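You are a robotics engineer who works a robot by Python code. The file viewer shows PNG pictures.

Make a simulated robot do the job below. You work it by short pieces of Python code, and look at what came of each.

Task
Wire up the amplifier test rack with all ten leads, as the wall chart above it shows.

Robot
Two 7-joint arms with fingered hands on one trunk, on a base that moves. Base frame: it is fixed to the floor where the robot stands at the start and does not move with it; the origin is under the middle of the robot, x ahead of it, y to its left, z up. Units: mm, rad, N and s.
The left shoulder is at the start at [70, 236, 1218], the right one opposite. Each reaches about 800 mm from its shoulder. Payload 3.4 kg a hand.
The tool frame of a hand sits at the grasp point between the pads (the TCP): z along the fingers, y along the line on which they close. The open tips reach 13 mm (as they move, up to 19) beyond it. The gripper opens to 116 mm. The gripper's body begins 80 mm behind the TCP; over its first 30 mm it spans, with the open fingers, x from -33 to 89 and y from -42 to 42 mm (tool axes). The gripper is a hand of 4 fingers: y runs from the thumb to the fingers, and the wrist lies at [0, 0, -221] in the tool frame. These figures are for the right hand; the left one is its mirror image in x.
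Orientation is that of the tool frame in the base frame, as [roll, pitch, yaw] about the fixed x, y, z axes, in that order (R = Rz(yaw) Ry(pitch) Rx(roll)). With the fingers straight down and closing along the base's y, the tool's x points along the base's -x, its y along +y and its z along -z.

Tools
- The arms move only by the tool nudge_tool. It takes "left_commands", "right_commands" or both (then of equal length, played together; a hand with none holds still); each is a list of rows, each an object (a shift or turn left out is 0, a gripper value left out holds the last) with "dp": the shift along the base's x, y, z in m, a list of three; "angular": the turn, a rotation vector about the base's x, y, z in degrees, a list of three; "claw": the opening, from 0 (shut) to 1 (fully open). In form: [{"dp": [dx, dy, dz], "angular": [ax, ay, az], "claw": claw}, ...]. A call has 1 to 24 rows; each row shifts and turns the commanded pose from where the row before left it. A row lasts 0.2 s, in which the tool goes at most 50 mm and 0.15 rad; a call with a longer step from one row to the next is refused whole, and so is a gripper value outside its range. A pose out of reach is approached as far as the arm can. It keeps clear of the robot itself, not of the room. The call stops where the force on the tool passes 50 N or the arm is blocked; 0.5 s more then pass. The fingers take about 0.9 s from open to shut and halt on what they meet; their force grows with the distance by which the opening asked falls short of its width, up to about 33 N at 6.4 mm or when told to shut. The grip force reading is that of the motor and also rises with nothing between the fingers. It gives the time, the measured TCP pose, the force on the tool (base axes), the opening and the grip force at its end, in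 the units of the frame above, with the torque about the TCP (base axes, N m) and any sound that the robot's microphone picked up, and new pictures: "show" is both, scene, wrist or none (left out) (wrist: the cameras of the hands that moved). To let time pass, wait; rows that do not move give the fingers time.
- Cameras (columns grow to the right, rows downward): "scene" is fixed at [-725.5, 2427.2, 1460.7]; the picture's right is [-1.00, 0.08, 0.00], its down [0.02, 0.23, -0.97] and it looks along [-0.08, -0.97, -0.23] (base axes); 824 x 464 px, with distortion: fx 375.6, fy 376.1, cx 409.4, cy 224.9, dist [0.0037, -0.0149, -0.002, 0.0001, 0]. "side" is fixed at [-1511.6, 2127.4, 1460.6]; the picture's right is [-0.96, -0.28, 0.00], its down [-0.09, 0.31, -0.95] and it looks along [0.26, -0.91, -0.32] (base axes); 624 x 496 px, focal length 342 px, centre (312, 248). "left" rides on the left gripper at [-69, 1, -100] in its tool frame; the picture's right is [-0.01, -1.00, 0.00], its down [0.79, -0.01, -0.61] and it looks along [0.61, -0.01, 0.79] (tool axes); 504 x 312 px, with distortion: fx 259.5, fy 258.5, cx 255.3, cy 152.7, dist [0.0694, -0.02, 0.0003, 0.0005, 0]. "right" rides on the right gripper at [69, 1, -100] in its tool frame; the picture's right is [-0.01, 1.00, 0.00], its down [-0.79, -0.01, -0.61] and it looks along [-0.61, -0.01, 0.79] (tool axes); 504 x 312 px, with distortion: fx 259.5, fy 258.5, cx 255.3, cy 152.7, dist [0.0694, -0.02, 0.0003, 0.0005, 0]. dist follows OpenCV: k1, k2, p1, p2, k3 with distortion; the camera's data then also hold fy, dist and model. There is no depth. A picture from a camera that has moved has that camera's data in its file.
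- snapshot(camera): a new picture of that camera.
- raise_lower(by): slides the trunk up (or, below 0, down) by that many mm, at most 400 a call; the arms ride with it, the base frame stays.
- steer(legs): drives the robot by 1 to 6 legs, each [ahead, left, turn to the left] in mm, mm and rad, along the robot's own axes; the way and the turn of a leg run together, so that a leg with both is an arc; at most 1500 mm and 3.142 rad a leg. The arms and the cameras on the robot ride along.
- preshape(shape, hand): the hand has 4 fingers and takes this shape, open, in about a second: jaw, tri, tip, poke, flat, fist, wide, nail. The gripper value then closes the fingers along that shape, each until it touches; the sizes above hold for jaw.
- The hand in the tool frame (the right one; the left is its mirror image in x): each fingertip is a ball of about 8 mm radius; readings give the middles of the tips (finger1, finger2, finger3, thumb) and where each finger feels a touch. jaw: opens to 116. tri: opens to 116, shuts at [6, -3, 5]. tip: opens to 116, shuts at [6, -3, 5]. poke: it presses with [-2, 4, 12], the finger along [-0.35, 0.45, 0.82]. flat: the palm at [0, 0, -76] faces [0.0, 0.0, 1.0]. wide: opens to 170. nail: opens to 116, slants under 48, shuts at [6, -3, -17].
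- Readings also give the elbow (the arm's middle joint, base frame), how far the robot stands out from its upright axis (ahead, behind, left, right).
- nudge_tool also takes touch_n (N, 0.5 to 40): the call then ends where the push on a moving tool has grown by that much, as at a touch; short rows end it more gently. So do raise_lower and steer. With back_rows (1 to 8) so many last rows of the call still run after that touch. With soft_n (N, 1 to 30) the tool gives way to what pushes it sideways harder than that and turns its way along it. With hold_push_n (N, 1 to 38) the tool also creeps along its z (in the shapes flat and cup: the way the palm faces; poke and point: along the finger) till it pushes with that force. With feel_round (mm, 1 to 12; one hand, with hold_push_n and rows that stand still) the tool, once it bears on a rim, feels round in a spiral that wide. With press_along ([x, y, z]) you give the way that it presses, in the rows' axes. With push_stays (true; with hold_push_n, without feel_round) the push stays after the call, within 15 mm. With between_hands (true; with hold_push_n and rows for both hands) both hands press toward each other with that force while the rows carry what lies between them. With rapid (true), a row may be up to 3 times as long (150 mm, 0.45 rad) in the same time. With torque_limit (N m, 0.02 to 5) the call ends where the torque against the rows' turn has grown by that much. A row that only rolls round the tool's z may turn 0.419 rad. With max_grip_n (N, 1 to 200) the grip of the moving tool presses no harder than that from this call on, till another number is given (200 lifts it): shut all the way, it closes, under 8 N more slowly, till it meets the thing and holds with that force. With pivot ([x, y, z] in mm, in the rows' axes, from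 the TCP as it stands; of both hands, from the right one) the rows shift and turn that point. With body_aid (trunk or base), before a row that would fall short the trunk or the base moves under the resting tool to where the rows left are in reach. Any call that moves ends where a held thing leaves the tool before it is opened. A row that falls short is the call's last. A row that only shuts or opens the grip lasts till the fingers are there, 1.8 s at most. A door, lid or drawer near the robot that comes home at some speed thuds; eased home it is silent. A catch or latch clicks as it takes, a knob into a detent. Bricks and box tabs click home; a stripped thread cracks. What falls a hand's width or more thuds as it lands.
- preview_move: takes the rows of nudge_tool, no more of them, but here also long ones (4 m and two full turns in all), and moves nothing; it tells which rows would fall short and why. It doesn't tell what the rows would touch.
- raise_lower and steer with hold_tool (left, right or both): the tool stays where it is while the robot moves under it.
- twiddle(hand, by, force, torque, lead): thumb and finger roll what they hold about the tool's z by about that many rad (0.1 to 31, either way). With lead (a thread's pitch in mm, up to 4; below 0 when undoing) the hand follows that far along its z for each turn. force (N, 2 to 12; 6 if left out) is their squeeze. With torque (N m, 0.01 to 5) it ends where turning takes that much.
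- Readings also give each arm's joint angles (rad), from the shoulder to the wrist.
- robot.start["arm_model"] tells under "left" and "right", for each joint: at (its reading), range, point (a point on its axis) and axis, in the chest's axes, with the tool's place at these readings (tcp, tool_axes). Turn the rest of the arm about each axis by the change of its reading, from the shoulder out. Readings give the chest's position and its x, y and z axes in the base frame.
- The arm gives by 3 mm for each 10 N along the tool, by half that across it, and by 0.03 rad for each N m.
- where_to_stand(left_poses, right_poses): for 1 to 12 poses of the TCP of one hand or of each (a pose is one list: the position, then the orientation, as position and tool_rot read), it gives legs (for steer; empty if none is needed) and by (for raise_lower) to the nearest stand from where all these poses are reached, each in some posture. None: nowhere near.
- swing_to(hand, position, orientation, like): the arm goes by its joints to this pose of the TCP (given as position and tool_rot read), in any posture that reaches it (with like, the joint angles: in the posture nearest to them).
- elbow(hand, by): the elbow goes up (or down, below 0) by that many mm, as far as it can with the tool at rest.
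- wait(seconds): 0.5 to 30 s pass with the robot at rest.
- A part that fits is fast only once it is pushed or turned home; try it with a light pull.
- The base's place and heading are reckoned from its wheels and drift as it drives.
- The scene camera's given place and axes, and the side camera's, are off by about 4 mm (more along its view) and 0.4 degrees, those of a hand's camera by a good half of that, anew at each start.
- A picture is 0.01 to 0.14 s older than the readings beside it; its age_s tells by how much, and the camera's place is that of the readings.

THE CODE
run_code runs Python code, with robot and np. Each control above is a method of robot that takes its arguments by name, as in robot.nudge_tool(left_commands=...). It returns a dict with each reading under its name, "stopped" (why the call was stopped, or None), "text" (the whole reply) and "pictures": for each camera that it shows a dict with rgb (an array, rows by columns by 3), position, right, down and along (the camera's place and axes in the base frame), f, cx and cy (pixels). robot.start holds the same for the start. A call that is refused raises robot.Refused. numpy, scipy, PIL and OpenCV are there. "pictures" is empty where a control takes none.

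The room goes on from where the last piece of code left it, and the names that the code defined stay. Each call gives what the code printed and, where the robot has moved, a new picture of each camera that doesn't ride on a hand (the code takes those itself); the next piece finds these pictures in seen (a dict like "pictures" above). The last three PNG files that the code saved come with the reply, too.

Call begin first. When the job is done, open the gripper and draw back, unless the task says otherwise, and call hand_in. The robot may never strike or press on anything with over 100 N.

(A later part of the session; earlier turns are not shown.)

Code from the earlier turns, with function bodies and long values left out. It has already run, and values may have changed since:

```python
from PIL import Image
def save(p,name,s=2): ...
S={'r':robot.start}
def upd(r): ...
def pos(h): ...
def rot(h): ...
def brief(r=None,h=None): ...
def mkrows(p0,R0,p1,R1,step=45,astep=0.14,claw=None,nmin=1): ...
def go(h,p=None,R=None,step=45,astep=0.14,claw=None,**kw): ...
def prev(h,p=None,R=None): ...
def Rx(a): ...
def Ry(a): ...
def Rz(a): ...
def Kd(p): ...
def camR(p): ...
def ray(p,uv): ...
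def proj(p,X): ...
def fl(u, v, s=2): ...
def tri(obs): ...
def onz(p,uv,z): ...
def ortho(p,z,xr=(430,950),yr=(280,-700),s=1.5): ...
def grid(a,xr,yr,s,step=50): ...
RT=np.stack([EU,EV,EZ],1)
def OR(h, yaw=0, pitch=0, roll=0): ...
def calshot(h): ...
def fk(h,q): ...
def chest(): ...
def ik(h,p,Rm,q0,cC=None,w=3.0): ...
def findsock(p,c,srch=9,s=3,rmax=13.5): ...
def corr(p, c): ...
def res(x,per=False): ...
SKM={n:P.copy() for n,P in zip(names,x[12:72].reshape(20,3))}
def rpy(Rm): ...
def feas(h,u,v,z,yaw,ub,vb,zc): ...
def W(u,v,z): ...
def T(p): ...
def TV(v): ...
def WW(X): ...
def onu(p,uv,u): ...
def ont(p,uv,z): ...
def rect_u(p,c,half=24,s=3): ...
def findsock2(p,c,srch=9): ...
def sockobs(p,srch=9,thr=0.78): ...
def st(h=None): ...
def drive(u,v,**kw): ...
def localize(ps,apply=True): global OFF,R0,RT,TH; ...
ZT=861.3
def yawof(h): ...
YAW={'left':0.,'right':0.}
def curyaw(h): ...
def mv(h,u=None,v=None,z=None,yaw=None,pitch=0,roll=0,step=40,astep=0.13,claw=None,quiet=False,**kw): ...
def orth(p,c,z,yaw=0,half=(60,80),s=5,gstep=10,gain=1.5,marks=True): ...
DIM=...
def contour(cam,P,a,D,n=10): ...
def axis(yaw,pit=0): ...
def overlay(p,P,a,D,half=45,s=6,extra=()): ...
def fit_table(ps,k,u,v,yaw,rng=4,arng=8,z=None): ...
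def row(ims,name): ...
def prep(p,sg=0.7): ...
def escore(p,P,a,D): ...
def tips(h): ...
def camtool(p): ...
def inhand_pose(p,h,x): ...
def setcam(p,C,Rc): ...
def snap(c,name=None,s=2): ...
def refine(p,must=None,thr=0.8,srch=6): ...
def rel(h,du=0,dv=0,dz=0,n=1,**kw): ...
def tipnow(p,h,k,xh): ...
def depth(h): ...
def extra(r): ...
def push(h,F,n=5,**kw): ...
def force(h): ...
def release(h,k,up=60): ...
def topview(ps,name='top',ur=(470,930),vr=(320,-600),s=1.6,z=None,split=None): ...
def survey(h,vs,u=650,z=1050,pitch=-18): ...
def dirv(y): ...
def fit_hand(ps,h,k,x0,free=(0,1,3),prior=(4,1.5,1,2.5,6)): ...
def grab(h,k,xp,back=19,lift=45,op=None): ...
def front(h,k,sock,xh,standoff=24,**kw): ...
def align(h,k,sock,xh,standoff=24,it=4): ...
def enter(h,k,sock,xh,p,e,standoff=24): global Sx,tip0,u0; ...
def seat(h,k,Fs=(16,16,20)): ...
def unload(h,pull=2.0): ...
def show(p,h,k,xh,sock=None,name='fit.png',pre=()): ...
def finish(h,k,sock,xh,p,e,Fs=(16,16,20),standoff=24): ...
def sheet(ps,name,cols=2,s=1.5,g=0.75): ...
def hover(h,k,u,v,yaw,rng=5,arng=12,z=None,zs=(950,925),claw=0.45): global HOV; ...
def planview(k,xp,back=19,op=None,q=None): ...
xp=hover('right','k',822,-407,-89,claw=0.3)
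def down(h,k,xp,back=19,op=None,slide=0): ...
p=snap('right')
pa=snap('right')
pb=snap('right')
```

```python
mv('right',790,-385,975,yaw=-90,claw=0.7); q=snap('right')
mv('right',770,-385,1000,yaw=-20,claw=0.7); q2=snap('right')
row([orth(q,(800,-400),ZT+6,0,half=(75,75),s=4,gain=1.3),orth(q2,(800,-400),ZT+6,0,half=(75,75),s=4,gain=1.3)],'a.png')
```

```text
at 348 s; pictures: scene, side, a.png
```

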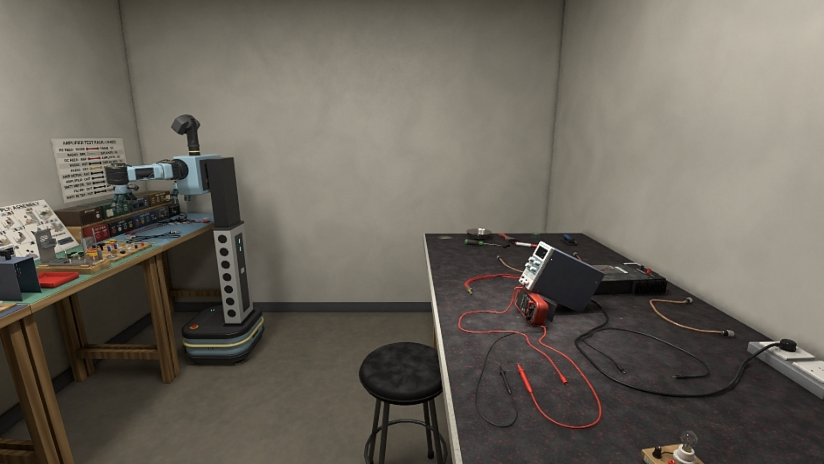

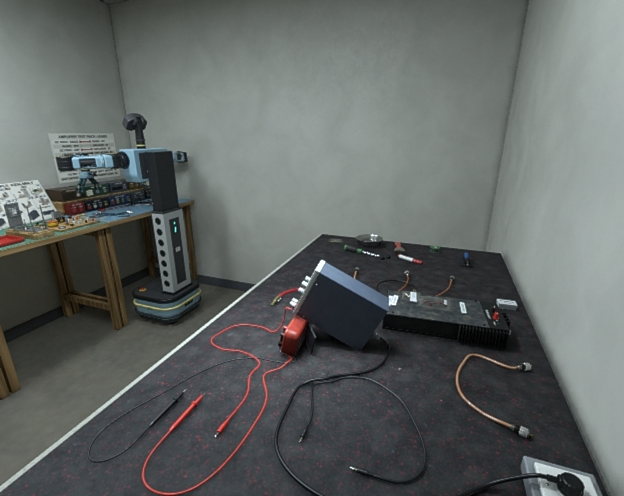

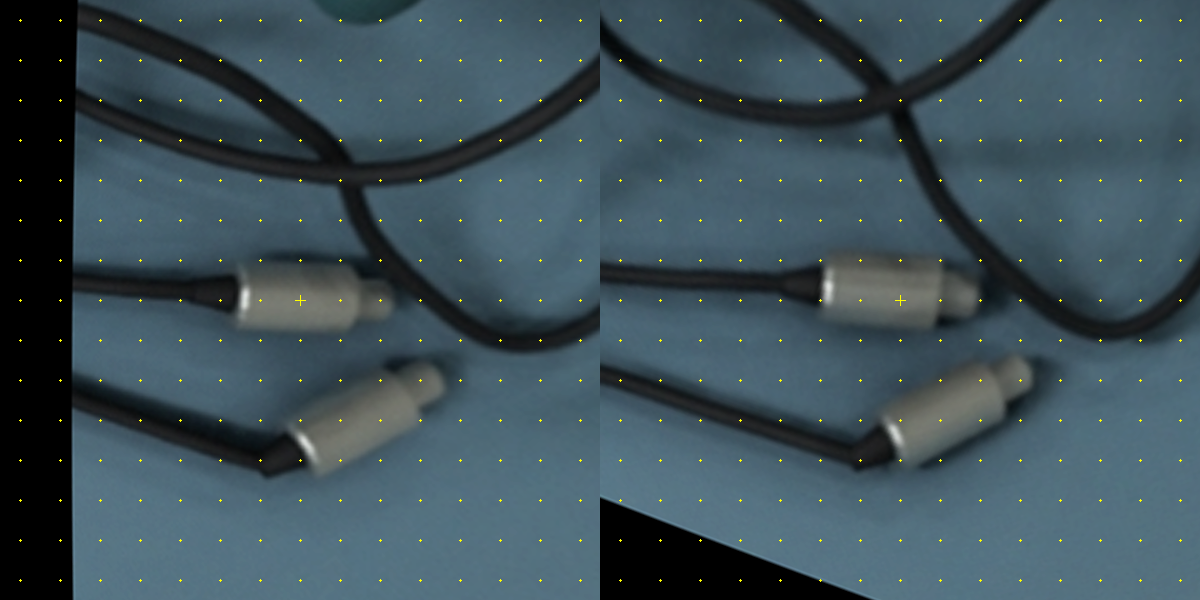

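```python
xp=hover('right','k',801,-397,-92,claw=0.3,rng=3,arng=4)
down('right','k',xp,back=20,op=23); pa=snap('right')
def closelift(h,k,back=19,lift=45):
    upd(robot.nudge_tool(**{h+'_commands':[{'claw':0}]+[{'dp':[0,0,0]}]*3})); tips(h)
    r=rel(h,dz=16,n=3); q0=snap(h)
    r=rel(h,dz=lift-16,n=int(np.ceil((lift-16)/8))); tips(h); q1=snap(h)
    tc=r.get(h+'_touch'); 
    if not tc or tc[1] is None and tc[2] is None: print('NO GRIP?'); 
    xh=fit_hand([q0,q1],h,k,[19+back,0.3,13-DIM[k]['R']-0.5,0,0])
    return xh,q1
def grab(h,k,xp,back=19,lift=45,op=None,slide=0):
    down(h,k,xp,back,op,slide)
    z=0.5*(T(pos(h))[2]+T(snap(h)['tp'])[2])
    if z>875.6: 
        sheet([snap(h)],'a.png'); raise Exception('fingers stand high: %.1f'%z)
    return closelift(h,k,back,lift)
if T(pos('right'))[2]<875.3:
    xh,q=closelift('right','k',20,lift=40); show(q,'right','k',xh,pre=[HOV[0]])
else: sheet([pa],'a.png')
```

```text
plug centre [ 800.8 -395.3  -92.9] score 3.24
plug centre [ 801.  -394.8  -94. ] score 3.1
down: err [ 1.8 -0.7] z 873.7 touch
tips [[18.4, 7.9, 5.3], [-19.1, 13.9, 3.8], [-19.1, -12.0, 3.5], [18.2, -7.0, 5.8]] [('right_touch', [None, [-19.6, 7.8, 4.1], [-18.7, -7.3, 3.7], [20.8, -4.9, 10.6]])]
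tips [[18.4, 7.9, 5.3], [-19.1, 13.9, 3.8], [-19.1, -12.0, 3.5], [18.2, -7.0, 5.8]] [('right_touch', [None, [-18.5, 7.7, 4.2], [-18.9, -6.3, 4.1], None])]
in hand [37.5  1.   4.2 -0.6  0. ] score 2.28
at 362 s; pictures: scene, side, fit.png
```

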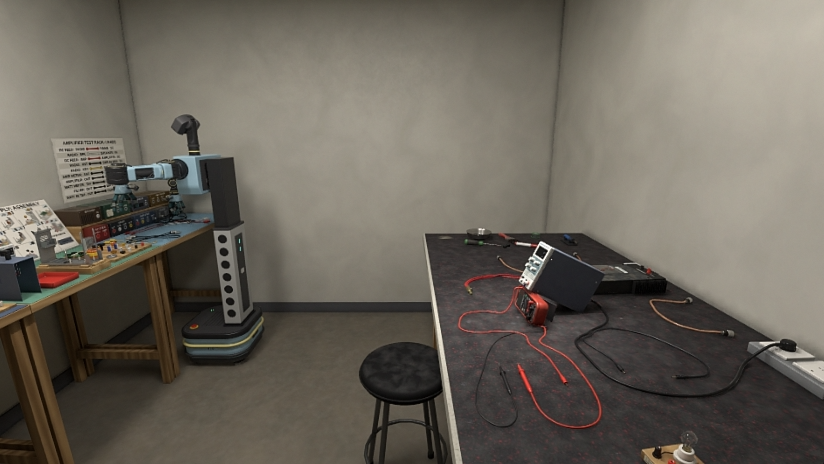

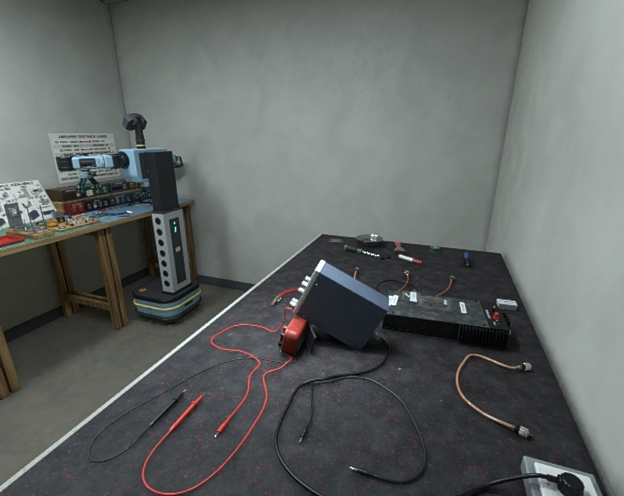

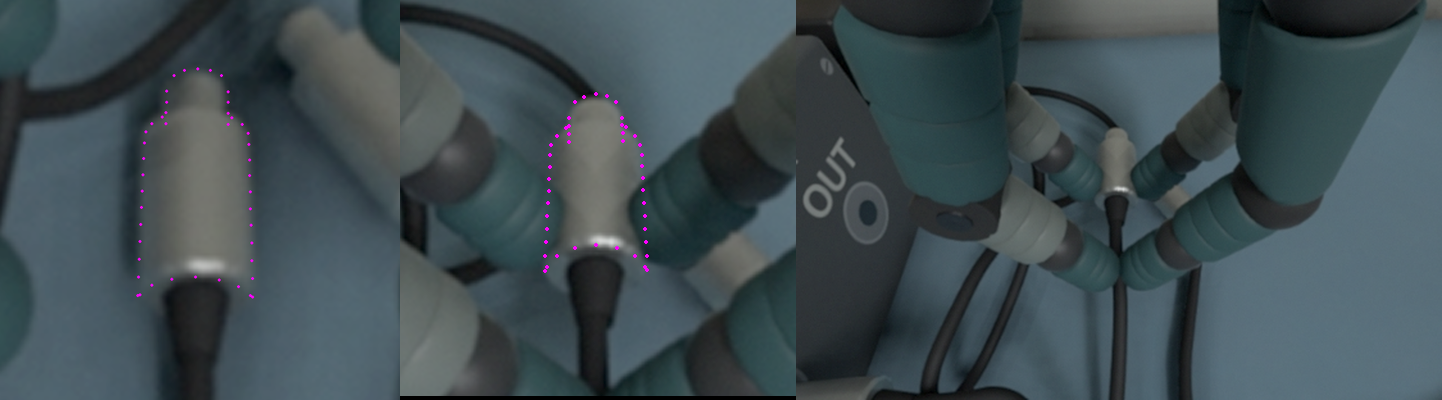

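```python
mv('right',790,-385,930,yaw=0,step=25,astep=0.1)
Sx=SKM['FI_OUT']; mv('right',Sx[0]-24-10.5-xh[0],Sx[1],930,step=15)
front('right','k','FI_OUT',xh)
p,e=align('right','k','FI_OUT',xh); show(p,'right','k',xh,'FI_OUT'); st('right')
```

```text
align [-0.9 -1.  -2.5] axis [-0.5  0.2] 1 | align [0.2 0.5 0.4] axis [-0.6  0.2] 1 | align [0.1 0.5 0.3] axis [-0.7  0.2] 1 | align [-0.1 -0.1  0.1] axis [-0.6  0.2] 1 | 
right T [ 832.  -389.9  902.3] elb [ 549. -482. 1205.] F [ 0.5 -0.8  0.3] w 0.1 g 4.9 q [ 0.96  1.16 -1.25  1.57  1.34 -1.32 -1.17]
t 371.6 stop None chest z 1272.7
at 372 s; pictures: scene, side, fit.png
```

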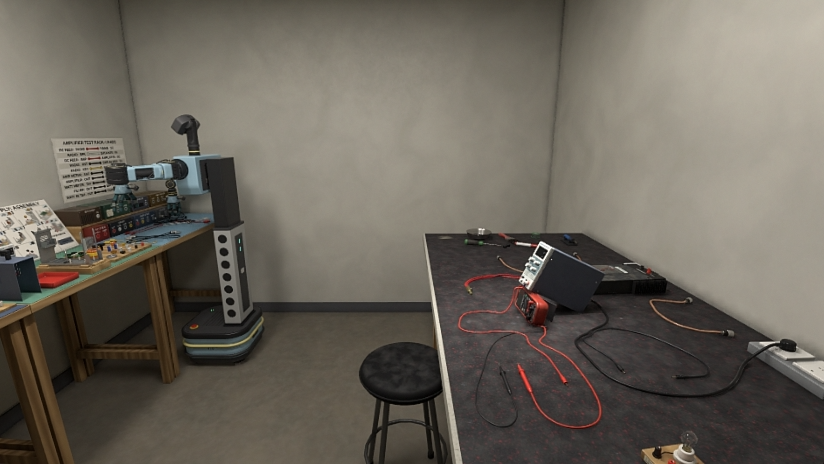

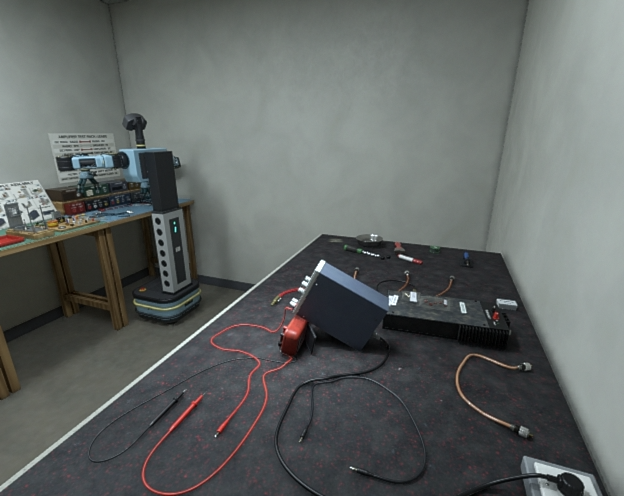

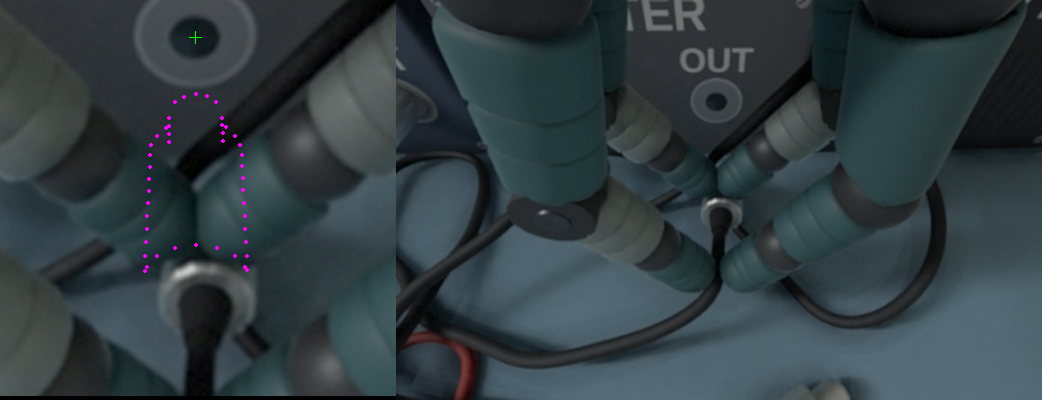

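```python
mv('right',815,-390,925,step=15)
mv('right',715,-375,925,yaw=-100,step=20,astep=0.1); pa=snap('right')
r=mv('right',712,-385,884,step=6,touch_n=3); st('right')
upd(robot.nudge_tool(right_commands=[{'claw':0.3}]+[{'dp':[0,0,0]}]*2))
mv('right',730,-385,975,yaw=-90,claw=0.7); q=snap('right')
row([Image.fromarray(pa['rgb']).rotate(180),orth(q,(750,-420),ZT+6,0,half=(90,75),s=3,gain=1.3)],'a.png')
```

```text
right T [ 713.4 -385.8  883.8] elb [ 471. -513. 1244.] F [-0.6  0.7  0. ] w 0.1 g 15.1 q [ 0.72  1.5  -1.25  2.03  1.27 -1.12  0.77]
t 380.1 stop None chest z 1272.7
at 383 s; pictures: scene, side, a.png
```

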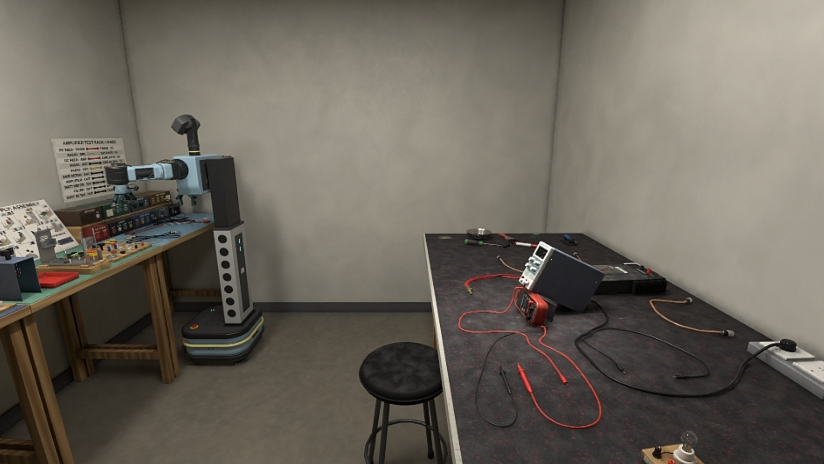

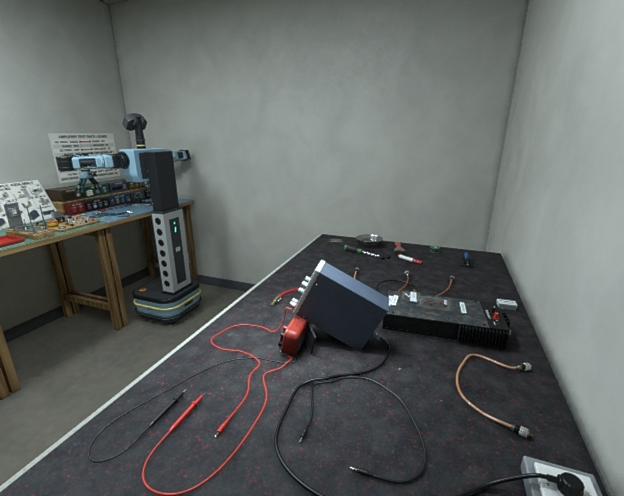

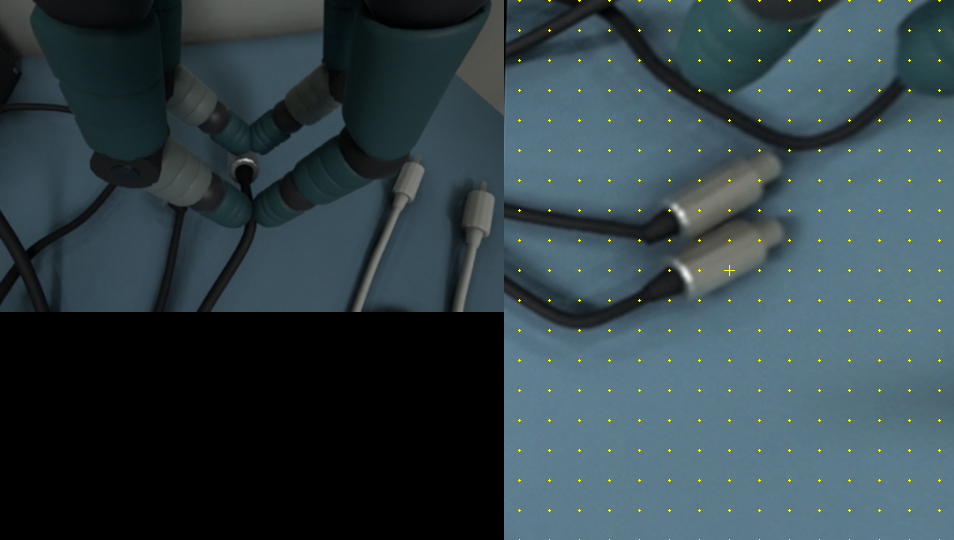

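```python
def drag(h,k,xp,d,F=4,yaw=None,n=None):
    c=np.array(xp[:2])-dirv(xp[2])*19
    mv(h,c[0],c[1],910,yaw=xp[2],claw=0.02)
    upd(robot.nudge_tool(**{h+'_commands':[{'claw':0.02}]+[{'dp':[0,0,0]}]*2}))
    r=upd(robot.nudge_tool(**{h+'_commands':[{'dp':[0,0,-0.003]}]*12},touch_n=2.5)); print('touch z',round(T(pos(h))[2],1))
    n=n or int(np.ceil(np.linalg.norm(d)/4))
    row_={'dp':list(RT@np.array([d[0],d[1],0.])/1000/n)}
    kw={}
    if yaw is not None:
        row_['angular']=[0,0,(yaw-xp[2])/n]; kw['pivot']=list(RT@np.r_[dirv(xp[2])*19,0]); YAW[h]=yaw
    r=upd(robot.nudge_tool(**{h+'_commands':[{'dp':[0,0,0]}]*2+[row_]*n},hold_push_n=F,**kw)); st(h)
    rel(h,dz=30,n=3)
xp=hover('right','k',754,-418,-62,rng=3,arng=4)
drag('right','k',xp,(-50,-10))
mv('right',730,-400,975,yaw=-70,claw=0.7); q=snap('right')
row([HOV[0],orth(q,(740,-420),ZT+6,0,half=(75,75),s=3,gain=1.3)],'a.png')
```

```text
plug centre [ 752.  -411.3  -63.7] score 2.81
plug centre [ 752.7 -410.6  -63.6] score 2.52
touch z 884.2
right T [ 692.3 -404.7  883.7] elb [ 457. -517. 1263.] F [ 0.1  0.6 -0.4] w 0.8 g 0.0 q [ 0.65  1.58 -1.24  2.05  1.29 -1.05  0.08]
t 394.7 stop None chest z 1276.7
at 397 s; pictures: scene, side, a.png
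```

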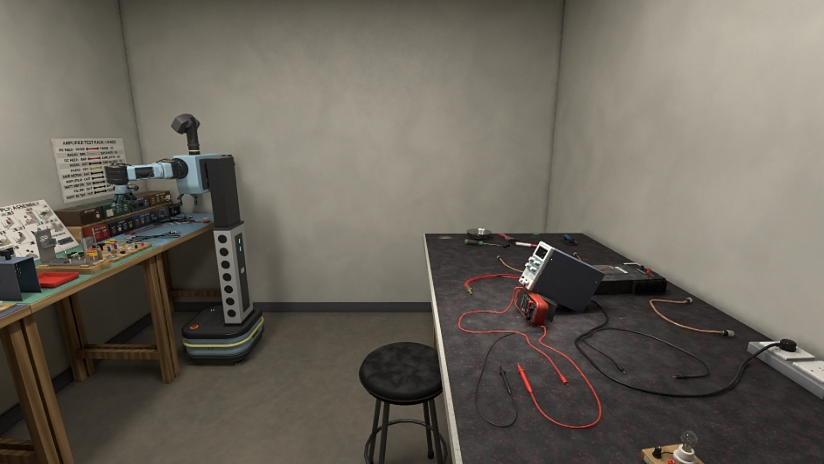

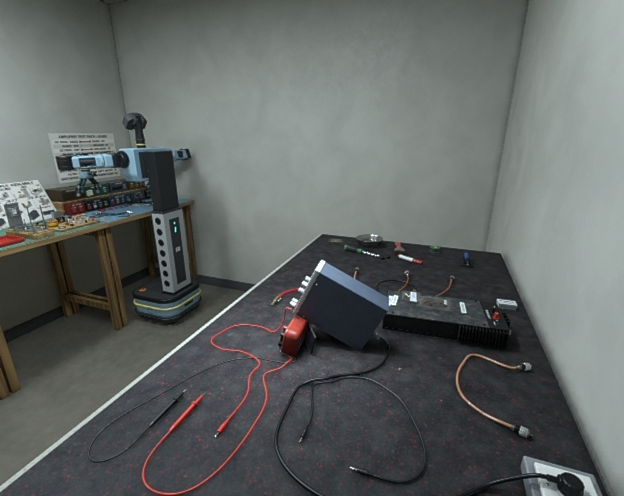

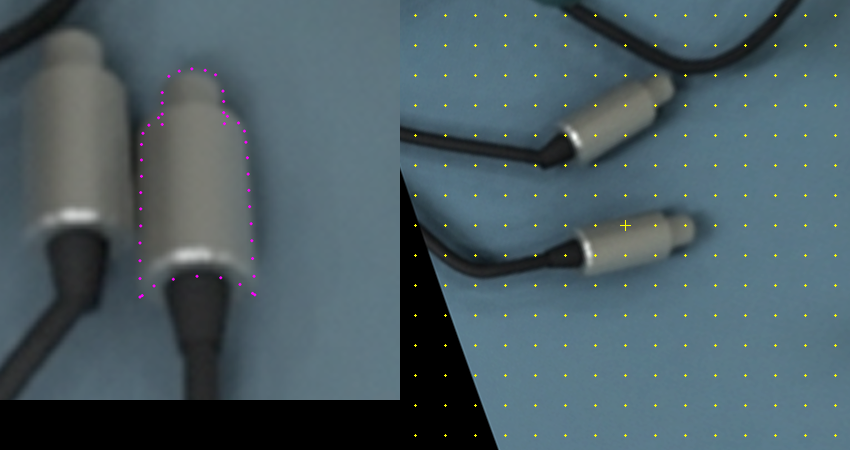

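```python
xp=hover('right','k',735,-418,-78,rng=4,arng=4)
down('right','k',xp,back=18,op=23)
print(T(snap('right')['tp']))
r=upd(robot.nudge_tool(right_commands=[{'claw':0}]+[{'dp':[0,0,0]}]*4,max_grip_n=10,hold_push_n=3)); tips('right'); st('right')
rel('right',dz=16,n=3); q0=snap('right'); rel('right',dz=24,n=3); q1=snap('right'); tips('right')
upd(robot.wait(seconds=6)); q2=snap('right'); tips('right')
xh=fit_hand([q0],'right','k',[37,0.3,4.2,0,0]); 
for q in (q1,q2): fit_hand([q],'right','k',xh)
row([overlay(q,*inhand_pose(q,'right',xh),DIM['k'],half=45,s=4) for q in (q0,q1,q2)],'a.png')
```

```text
plug centre [ 732.6 -415.5  -77.2] score 3.11
plug centre [ 731.6 -415.1  -77.2] score 2.95
down: err [-0.5  0.3] z 874.4 touch
[ 727.504 -393.205  874.957]
tips [[19.5, 10.7, 6.5], [-19.1, 13.2, 3.7], [-19.4, -12.9, 4.6], [19.1, -6.6, 5.8]] [('right_touch', [None, [-17.7, 8.7, 6.2], [-19.1, -7.9, 6.7], [21.2, -8.7, 14.8]])]
right T [ 727.5 -392.3  874.9] elb [ 481. -509. 1235.] F [-0.   0.3  4. ] w 0.0 g 5.2 q [ 0.63  1.44 -1.16  1.94  1.25 -1.13  0.33]
t 408.1 stop None chest z 1277.6
tips [[19.5, 10.7, 6.5], [-19.0, 8.3, 2.3], [-18.8, -7.2, 2.1], [19.0, -6.7, 5.9]] []
tips [[19.5, 10.7, 6.5], [-19.0, 8.3, 2.3], [-18.8, -7.2, 2.1], [18.8, -5.8, 7.7]] []
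in hand [31.5 -1.9  4.2  1.9  0. ] score 0.92
in hand [29.2 -0.7  4.2 -0.9  0. ] score 0.2
in hand [27.8 -1.2  4.2  2.6  0. ] score 0.22
at 417 s; pictures: scene, side, a.png
```

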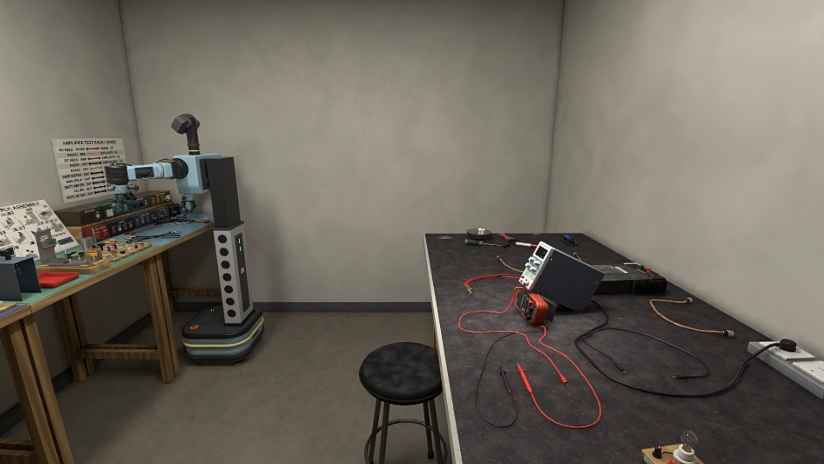

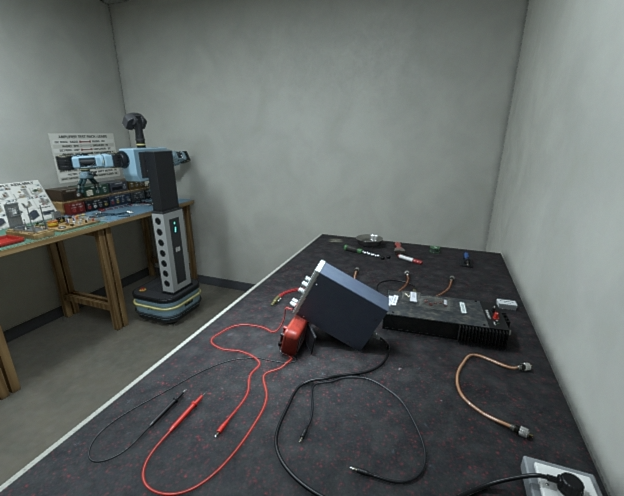

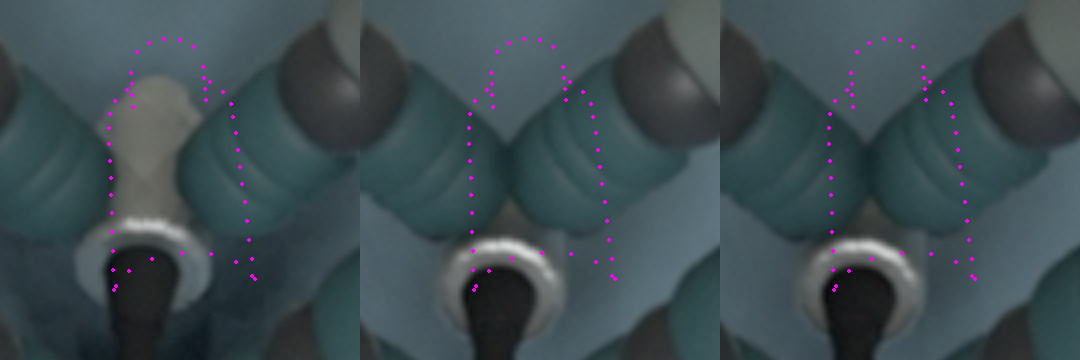

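```python
mv('right',690,-385,905,yaw=-110,step=12,astep=0.08)
r=mv('right',690,-385,880,step=5,touch_n=3); st('right')
r=rel('right',du=-8,dv=-20,n=5,touch_n=3); pa=snap('right')
upd(robot.nudge_tool(right_commands=[{'claw':0.3}]+[{'dp':[0,0,0]}]*2,max_grip_n=200))
rel('right',dz=30,n=3)
mv('right',700,-395,975,yaw=-90,claw=0.7); q=snap('right')
row([Image.fromarray(pa['rgb']).rotate(180),orth(q,(720,-420),ZT+6,0,half=(90,75),s=3,gain=1.3)],'a.png')
```

```text
STOPPED stopped in row 5 (right hand): the force on the tool changed by as much as was asked; the commanded pose now lies on the row's line, as far along as the tool got
OFF TARGET right 9.5 [ 691. -385.  889.] [ 0.58  1.57 -1.16  2.1   1.25 -1.08  0.96]
right T [ 690.8 -384.7  889.4] elb [ 456. -514. 1261.] F [0.4 0.9 1.3] w 0.0 g 6.2 q [ 0.58  1.57 -1.16  2.1   1.25 -1.08  0.96]
t 420.4 stop stopped in row 5 (right hand): the force on the tool changed by as much as was asked; the commanded pose now lies on the row's line, as far along as the tool got chest z 1277.6
at 426 s; pictures: scene, side, a.png
```

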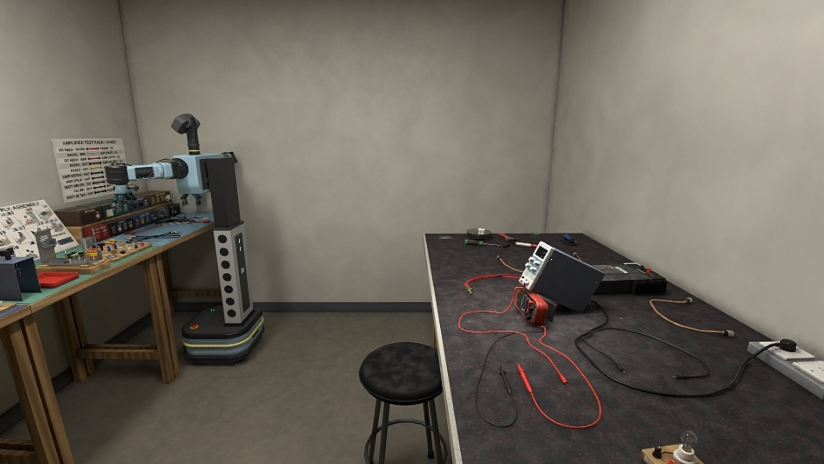

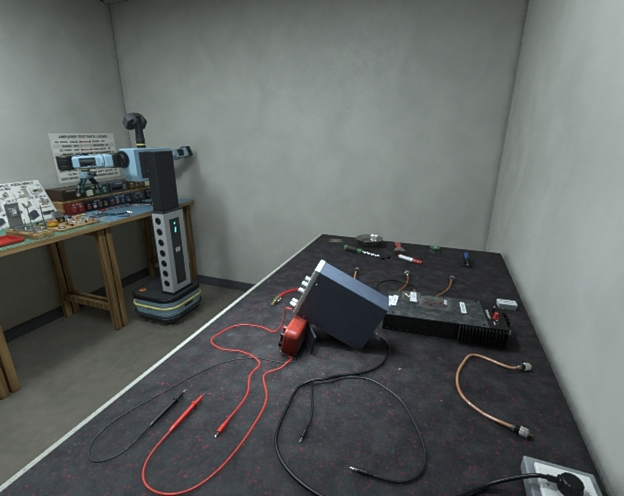

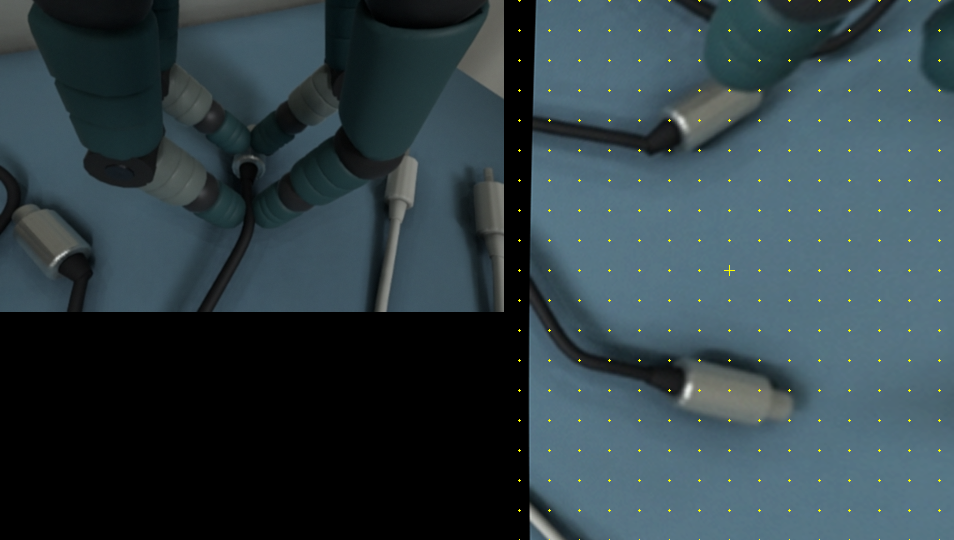

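```python
def shape(h,s):
    if S['r'][h+'_shape']!=s: upd(robot.preshape(shape=s,hand=h))
def ndown(h,k,xp,back=19,op=None,pitch=0):
    D=DIM[k]; d=dirv(xp[2]); c=np.array(xp[:2])+d*(D['L']/2-back-19)
    op=op or 2*D['R']+10
    upd(robot.nudge_tool(**{h+'_commands':[{'claw':op/116}]+[{'dp':[0,0,0]}]*1}))
    mv(h,c[0],c[1],890,yaw=xp[2],pitch=pitch,step=20,touch_n=6)
    r=mv(h,c[0],c[1],866,yaw=xp[2],pitch=pitch,step=8,touch_n=4)
    if r['stopped']: return r
    e=c-T(snap(h)['tp'])[:2]
    if np.linalg.norm(e)>1.3: rel(h,*(e*0.7),0)
    r=upd(robot.nudge_tool(**{h+'_commands':[{'dp':[0,0,-0.002]}]*11},touch_n=2.5))
    print('ndown: err',np.round(c-T(snap(h)['tp'])[:2],1),'z',round(T(snap(h)['tp'])[2],1),'touch' if r['stopped'] else 'NO TOUCH'); tips(h)
    return r
xp=hover('right','k',680,-417,-103,rng=4,arng=4)
shape('right','nail')
ndown('right','k',xp); qa=snap('right')
r=upd(robot.nudge_tool(right_commands=[{'claw':0}]+[{'dp':[0,0,0]}]*4,max_grip_n=8,hold_push_n=3)); tips('right'); st('right'); qb=snap('right')
rel('right',dz=16,n=3); q0=snap('right'); rel('right',dz=24,n=3); q1=snap('right'); tips('right')
upd(robot.wait(seconds=6)); q2=snap('right'); tips('right'); st('right')
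sheet([qa,qb,q1,q2],'a.png')
```

```text
plug centre [ 680.6 -413.1 -103.2] score 3.02
plug centre [ 680.6 -412.3 -103. ] score 2.8
ndown: err [1.5 1.8] z 852.7 touch
tips [[19.6, 22.0, -16.8], [-19.1, 20.9, -17.8], [-18.3, -20.5, -17.8], [18.7, -21.4, -16.9]] [('right_touch', [None, None, None, [23.0, -20.0, -8.1]])]
tips [[18.3, 10.1, -16.8], [-19.8, 13.0, -17.5], [-19.2, -14.0, -18.2], [18.9, -7.5, -15.9]] [('right_touch', [None, [-17.8, 7.5, -17.2], [-19.2, -7.5, -18.9], [23.1, -5.3, -8.1]])]
right T [ 685.3 -390.1  852.2] elb [ 465. -510. 1245.] F [-0.2  0.1  3.1] w 4.4 g 7.2 q [ 0.49  1.51 -1.16  2.02  1.18 -1.01  0.85]
t 441.6 stop None chest z 1277.7
tips [[18.3, 10.1, -16.8], [-19.8, 13.0, -17.5], [-19.2, -14.0, -18.2], [18.9, -7.5, -15.9]] [('right_touch', [None, [-18.2, 7.9, -18.1], [-19.0, -7.8, -18.9], None])]
tips [[18.3, 10.1, -16.8], [-19.8, 13.0, -17.5], [-19.2, -14.0, -18.2], [18.9, -7.5, -15.9]] [('right_touch', [None, [-18.0, 8.2, -19.1], [-18.4, -8.5, -18.7], None])]
right T [ 685.6 -389.6  891.1] elb [ 451. -515. 1269.] F [ 0.2 -0.1 -1.1] w 4.3 g 8.2 q [ 0.52  1.6  -1.11  2.12  1.25 -1.07  0.84]
t 449.7 stop None chest z 1277.6
at 450 s; pictures: scene, side, a.png
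```

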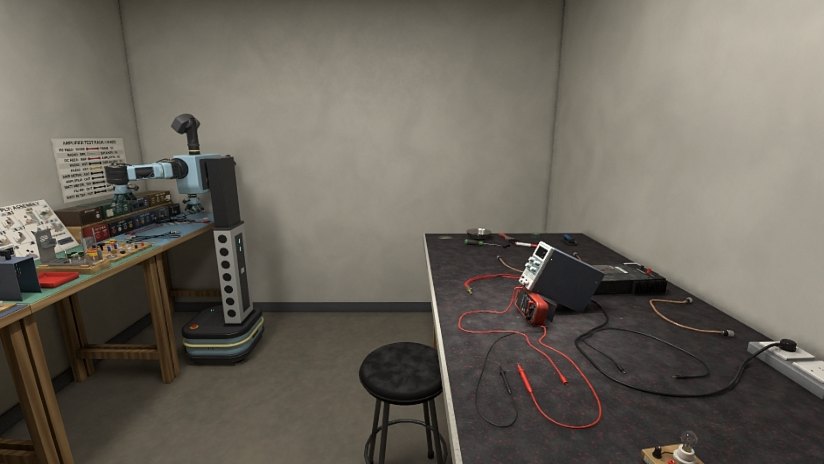

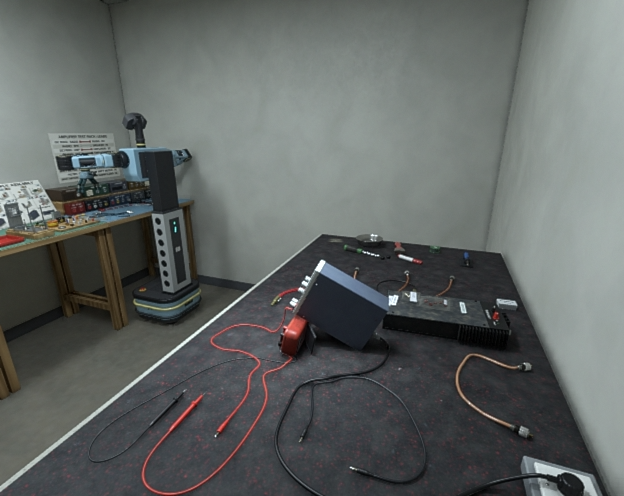

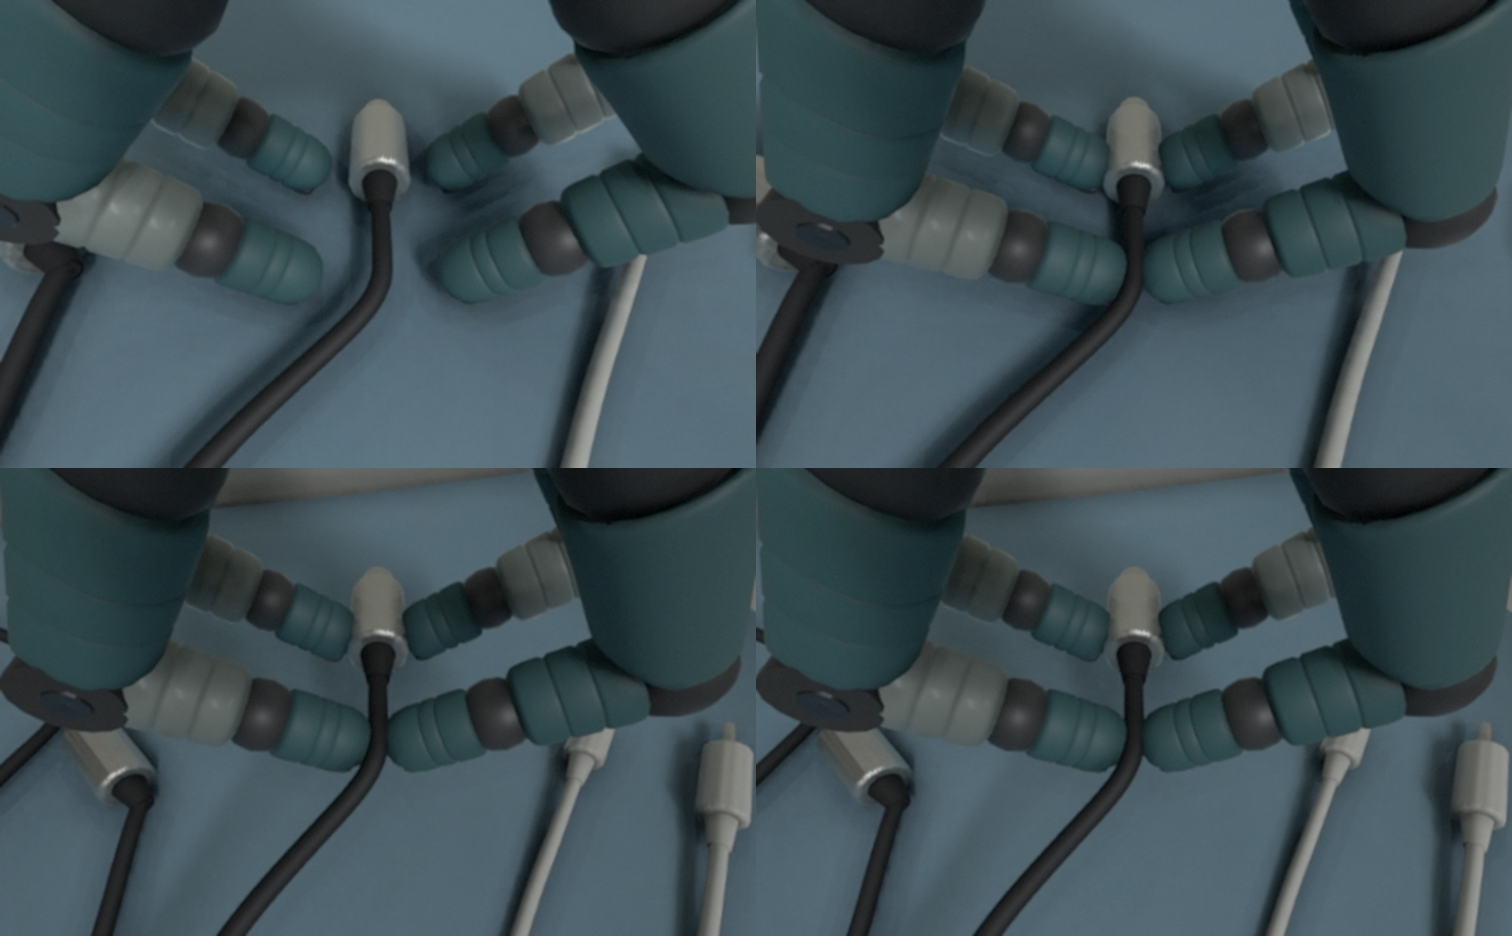

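```python
mv('right',760,-390,915,yaw=0,step=20,astep=0.1); st('right'); tips('right')
mv('left',780,-50,1000,yaw=-90,pitch=20,claw=1)
mv('left',795,-190,965,yaw=-90,pitch=28); st('left')
pl=snap('left'); pr=snap('right')
xh=fit_hand([q1,q2],'right','k',[38,0.3,-18,0,0])
P,a=inhand_pose(pr,'right',xh)
row([overlay(pr,P,a,DIM['k'],half=50,s=4),overlay(pl,P,a,DIM['k'],half=50,s=8).crop((0,200,800,600))],'a.png')
```

```text
right T [ 759.  -391.7  914.2] elb [ 491. -506. 1225.] F [-0.3  0.1 -1.1] w 4.3 g 7.8 q [ 0.64  1.38 -1.    1.89  1.31 -1.3  -1.07]
t 454.3 stop None chest z 1277.6
tips [[18.3, 10.1, -16.8], [-19.8, 13.0, -17.5], [-19.2, -14.0, -18.2], [18.9, -7.5, -15.9]] [('right_touch', [None, [-17.3, 7.6, -17.8], [-18.9, -8.2, -18.5], None])]
left T [ 793.5 -191.1  964.4] elb [ 690.  200. 1194.] F [-0.3 -0.9  0.4] w 116.3 g 0.1 q [ 1.26 -0.01 -1.57  1.3   1.41 -1.02 -1.87]
t 459.2 stop None chest z 1278.8
in hand [ 34.9   0.4 -18.   -0.7   0. ] score 2.52
at 459 s; pictures: scene, side, a.png
```

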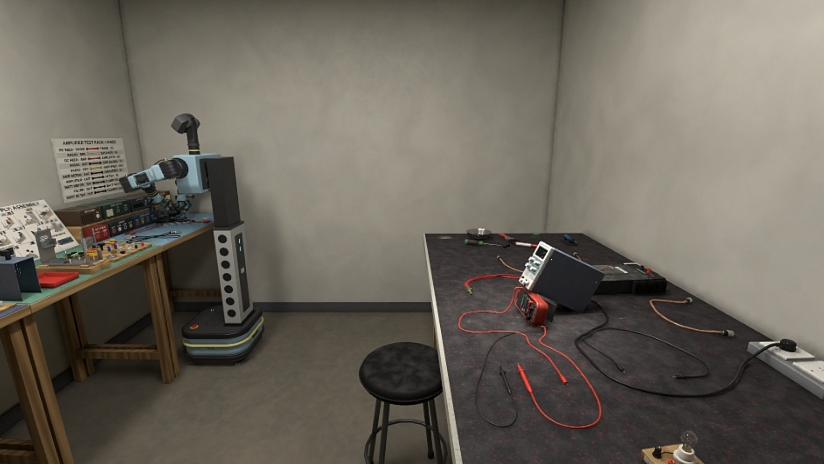

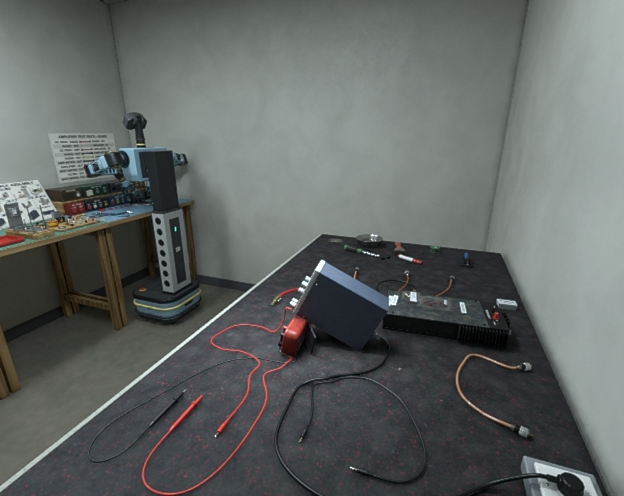

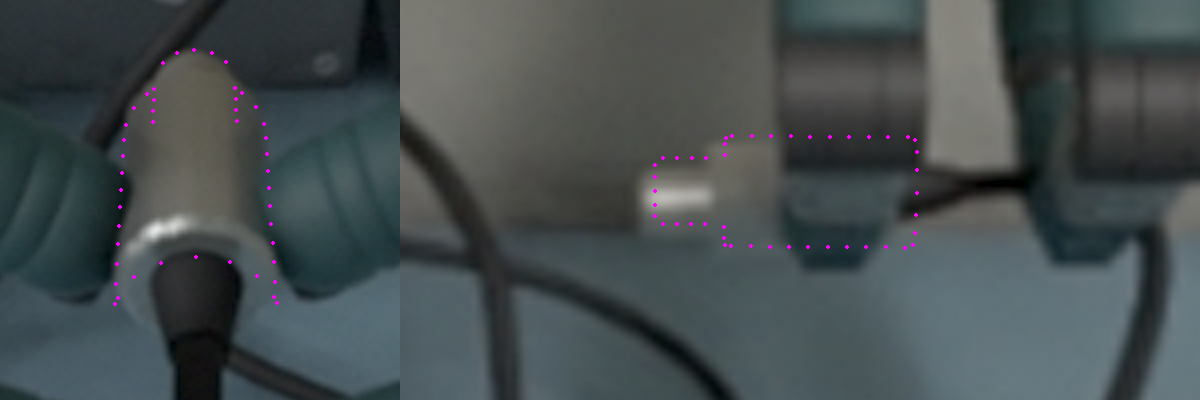

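```python
upd(robot.nudge_tool(right_commands=[{'claw':0}]+[{'dp':[0,0,0]}]*3,max_grip_n=200)); qa=snap('right'); tips('right'); st('right')
upd(robot.wait(seconds=4)); qb=snap('right'); tips('right')
xh=np.array([36.8,0.4,-16.9,-0.5,-3])
def front(h,k,sock,xh,standoff=24,dz=0,lev=1.0,**kw):
    Sx=SKM[sock]; pit=-xh[4]*lev; Rm=OR(h,0,pit)
    P,a=inhand_pose({'tp':np.zeros(3),'tR':Rm},h,xh); t=Sx-[standoff,0,-dz]-TV(P+a*DIM[k]['l'])
    return mv(h,*t,yaw=0,pitch=pit,step=15,**kw)
front('right','k','FI_OUT',xh,dz=25); front('right','k','FI_OUT',xh,touch_n=4)
p,e=align('right','k','FI_OUT',xh); pl,sn=refine(snap('left')); print(sn)
P,a=inhand_pose(p,'right',xh)
row([overlay(q,*inhand_pose(q,'right',xh),DIM['k'],half=50,s=4) for q in (qa,p)]+[overlay(pl,P,a,DIM['k'],half=50,s=8,extra=[WW(SKM['FI_OUT'])]).crop((0,200,800,600))],'a.png')
```

```text
tips [[19.3, 8.6, -18.0], [-18.7, 12.0, -19.2], [-18.7, -11.5, -19.7], [19.4, -8.0, -17.7]] [('right_touch', [None, [-19.1, 7.8, -18.5], [-19.4, -8.3, -18.1], None])]
right T [ 759.1 -391.8  913.9] elb [ 489. -506. 1233.] F [ 0.  -0.4 -0.8] w 4.4 g 33.7 q [ 0.7   1.39 -1.06  1.89  1.32 -1.28 -1.06]
t 460.4 stop None chest z 1278.8
tips [[19.3, 8.6, -18.0], [-18.7, 12.0, -19.2], [-18.7, -11.5, -19.7], [19.4, -8.0, -17.7]] [('right_touch', [None, [-19.5, 7.6, -18.8], [-18.8, -7.8, -19.1], None])]
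refine: not seen FI_OUT []
align [-0.4  0.2  0.5] axis [-0.6  0.1] 0 | refine: not seen FI_OUT []
align [-0.4 -0.7 -0.1] axis [-0.7  0.2] 0 | refine: not seen FI_OUT []
align [-0.3 -0.   0.2] axis [-0.6  0.2] 0 | 
['A_IN']
at 469 s; pictures: scene, side, a.png
```

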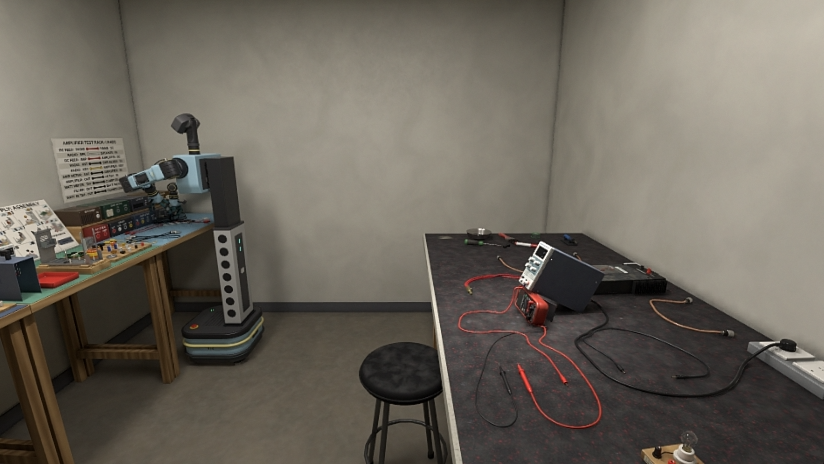

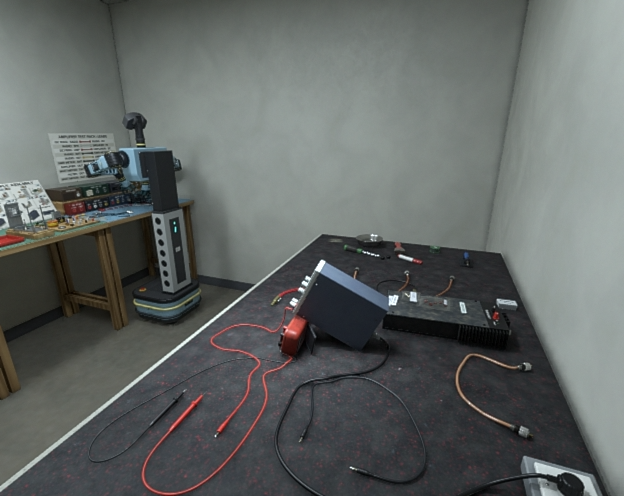

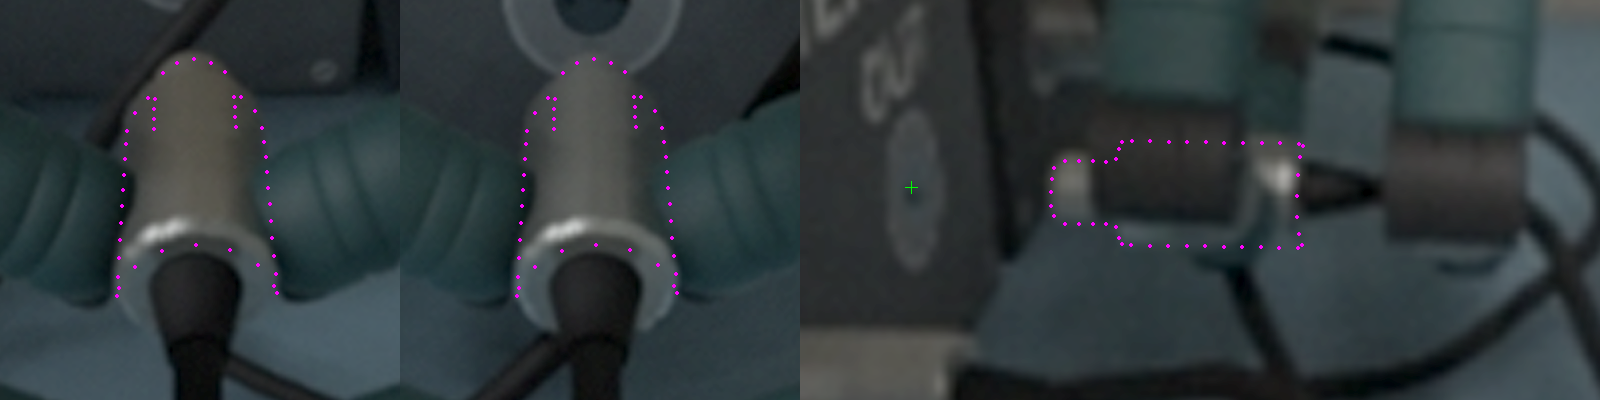

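```python
def release(h,k,up=60):
    op=2*DIM[k]['R']+(7 if S['r'][h+'_shape']=='nail' else 9)
    upd(robot.nudge_tool(**{h+'_commands':[{'claw':op/116}]+[{'dp':[0,0,0]}]*2}))
    r=rel(h,du=-2,dz=14,n=3,touch_n=4)
    if r['stopped']: print('RELEASE SNAG',extra(r),force(h)); return False
    r=rel(h,du=-20,dz=up-14,n=4,touch_n=4)
    if extra(r): print(extra(r))
    return not r['stopped']
ok=finish('right','k','FI_OUT',xh,p,np.array([-0.3,0,-0.5]))
pl=snap('left'); pr=snap('right'); sheet([pl,pr],'a.png')
```

```text
first touch depth 1.4 True []
RIM? not pushing
at 473 s; pictures: scene, side, fit.png, a.png
```

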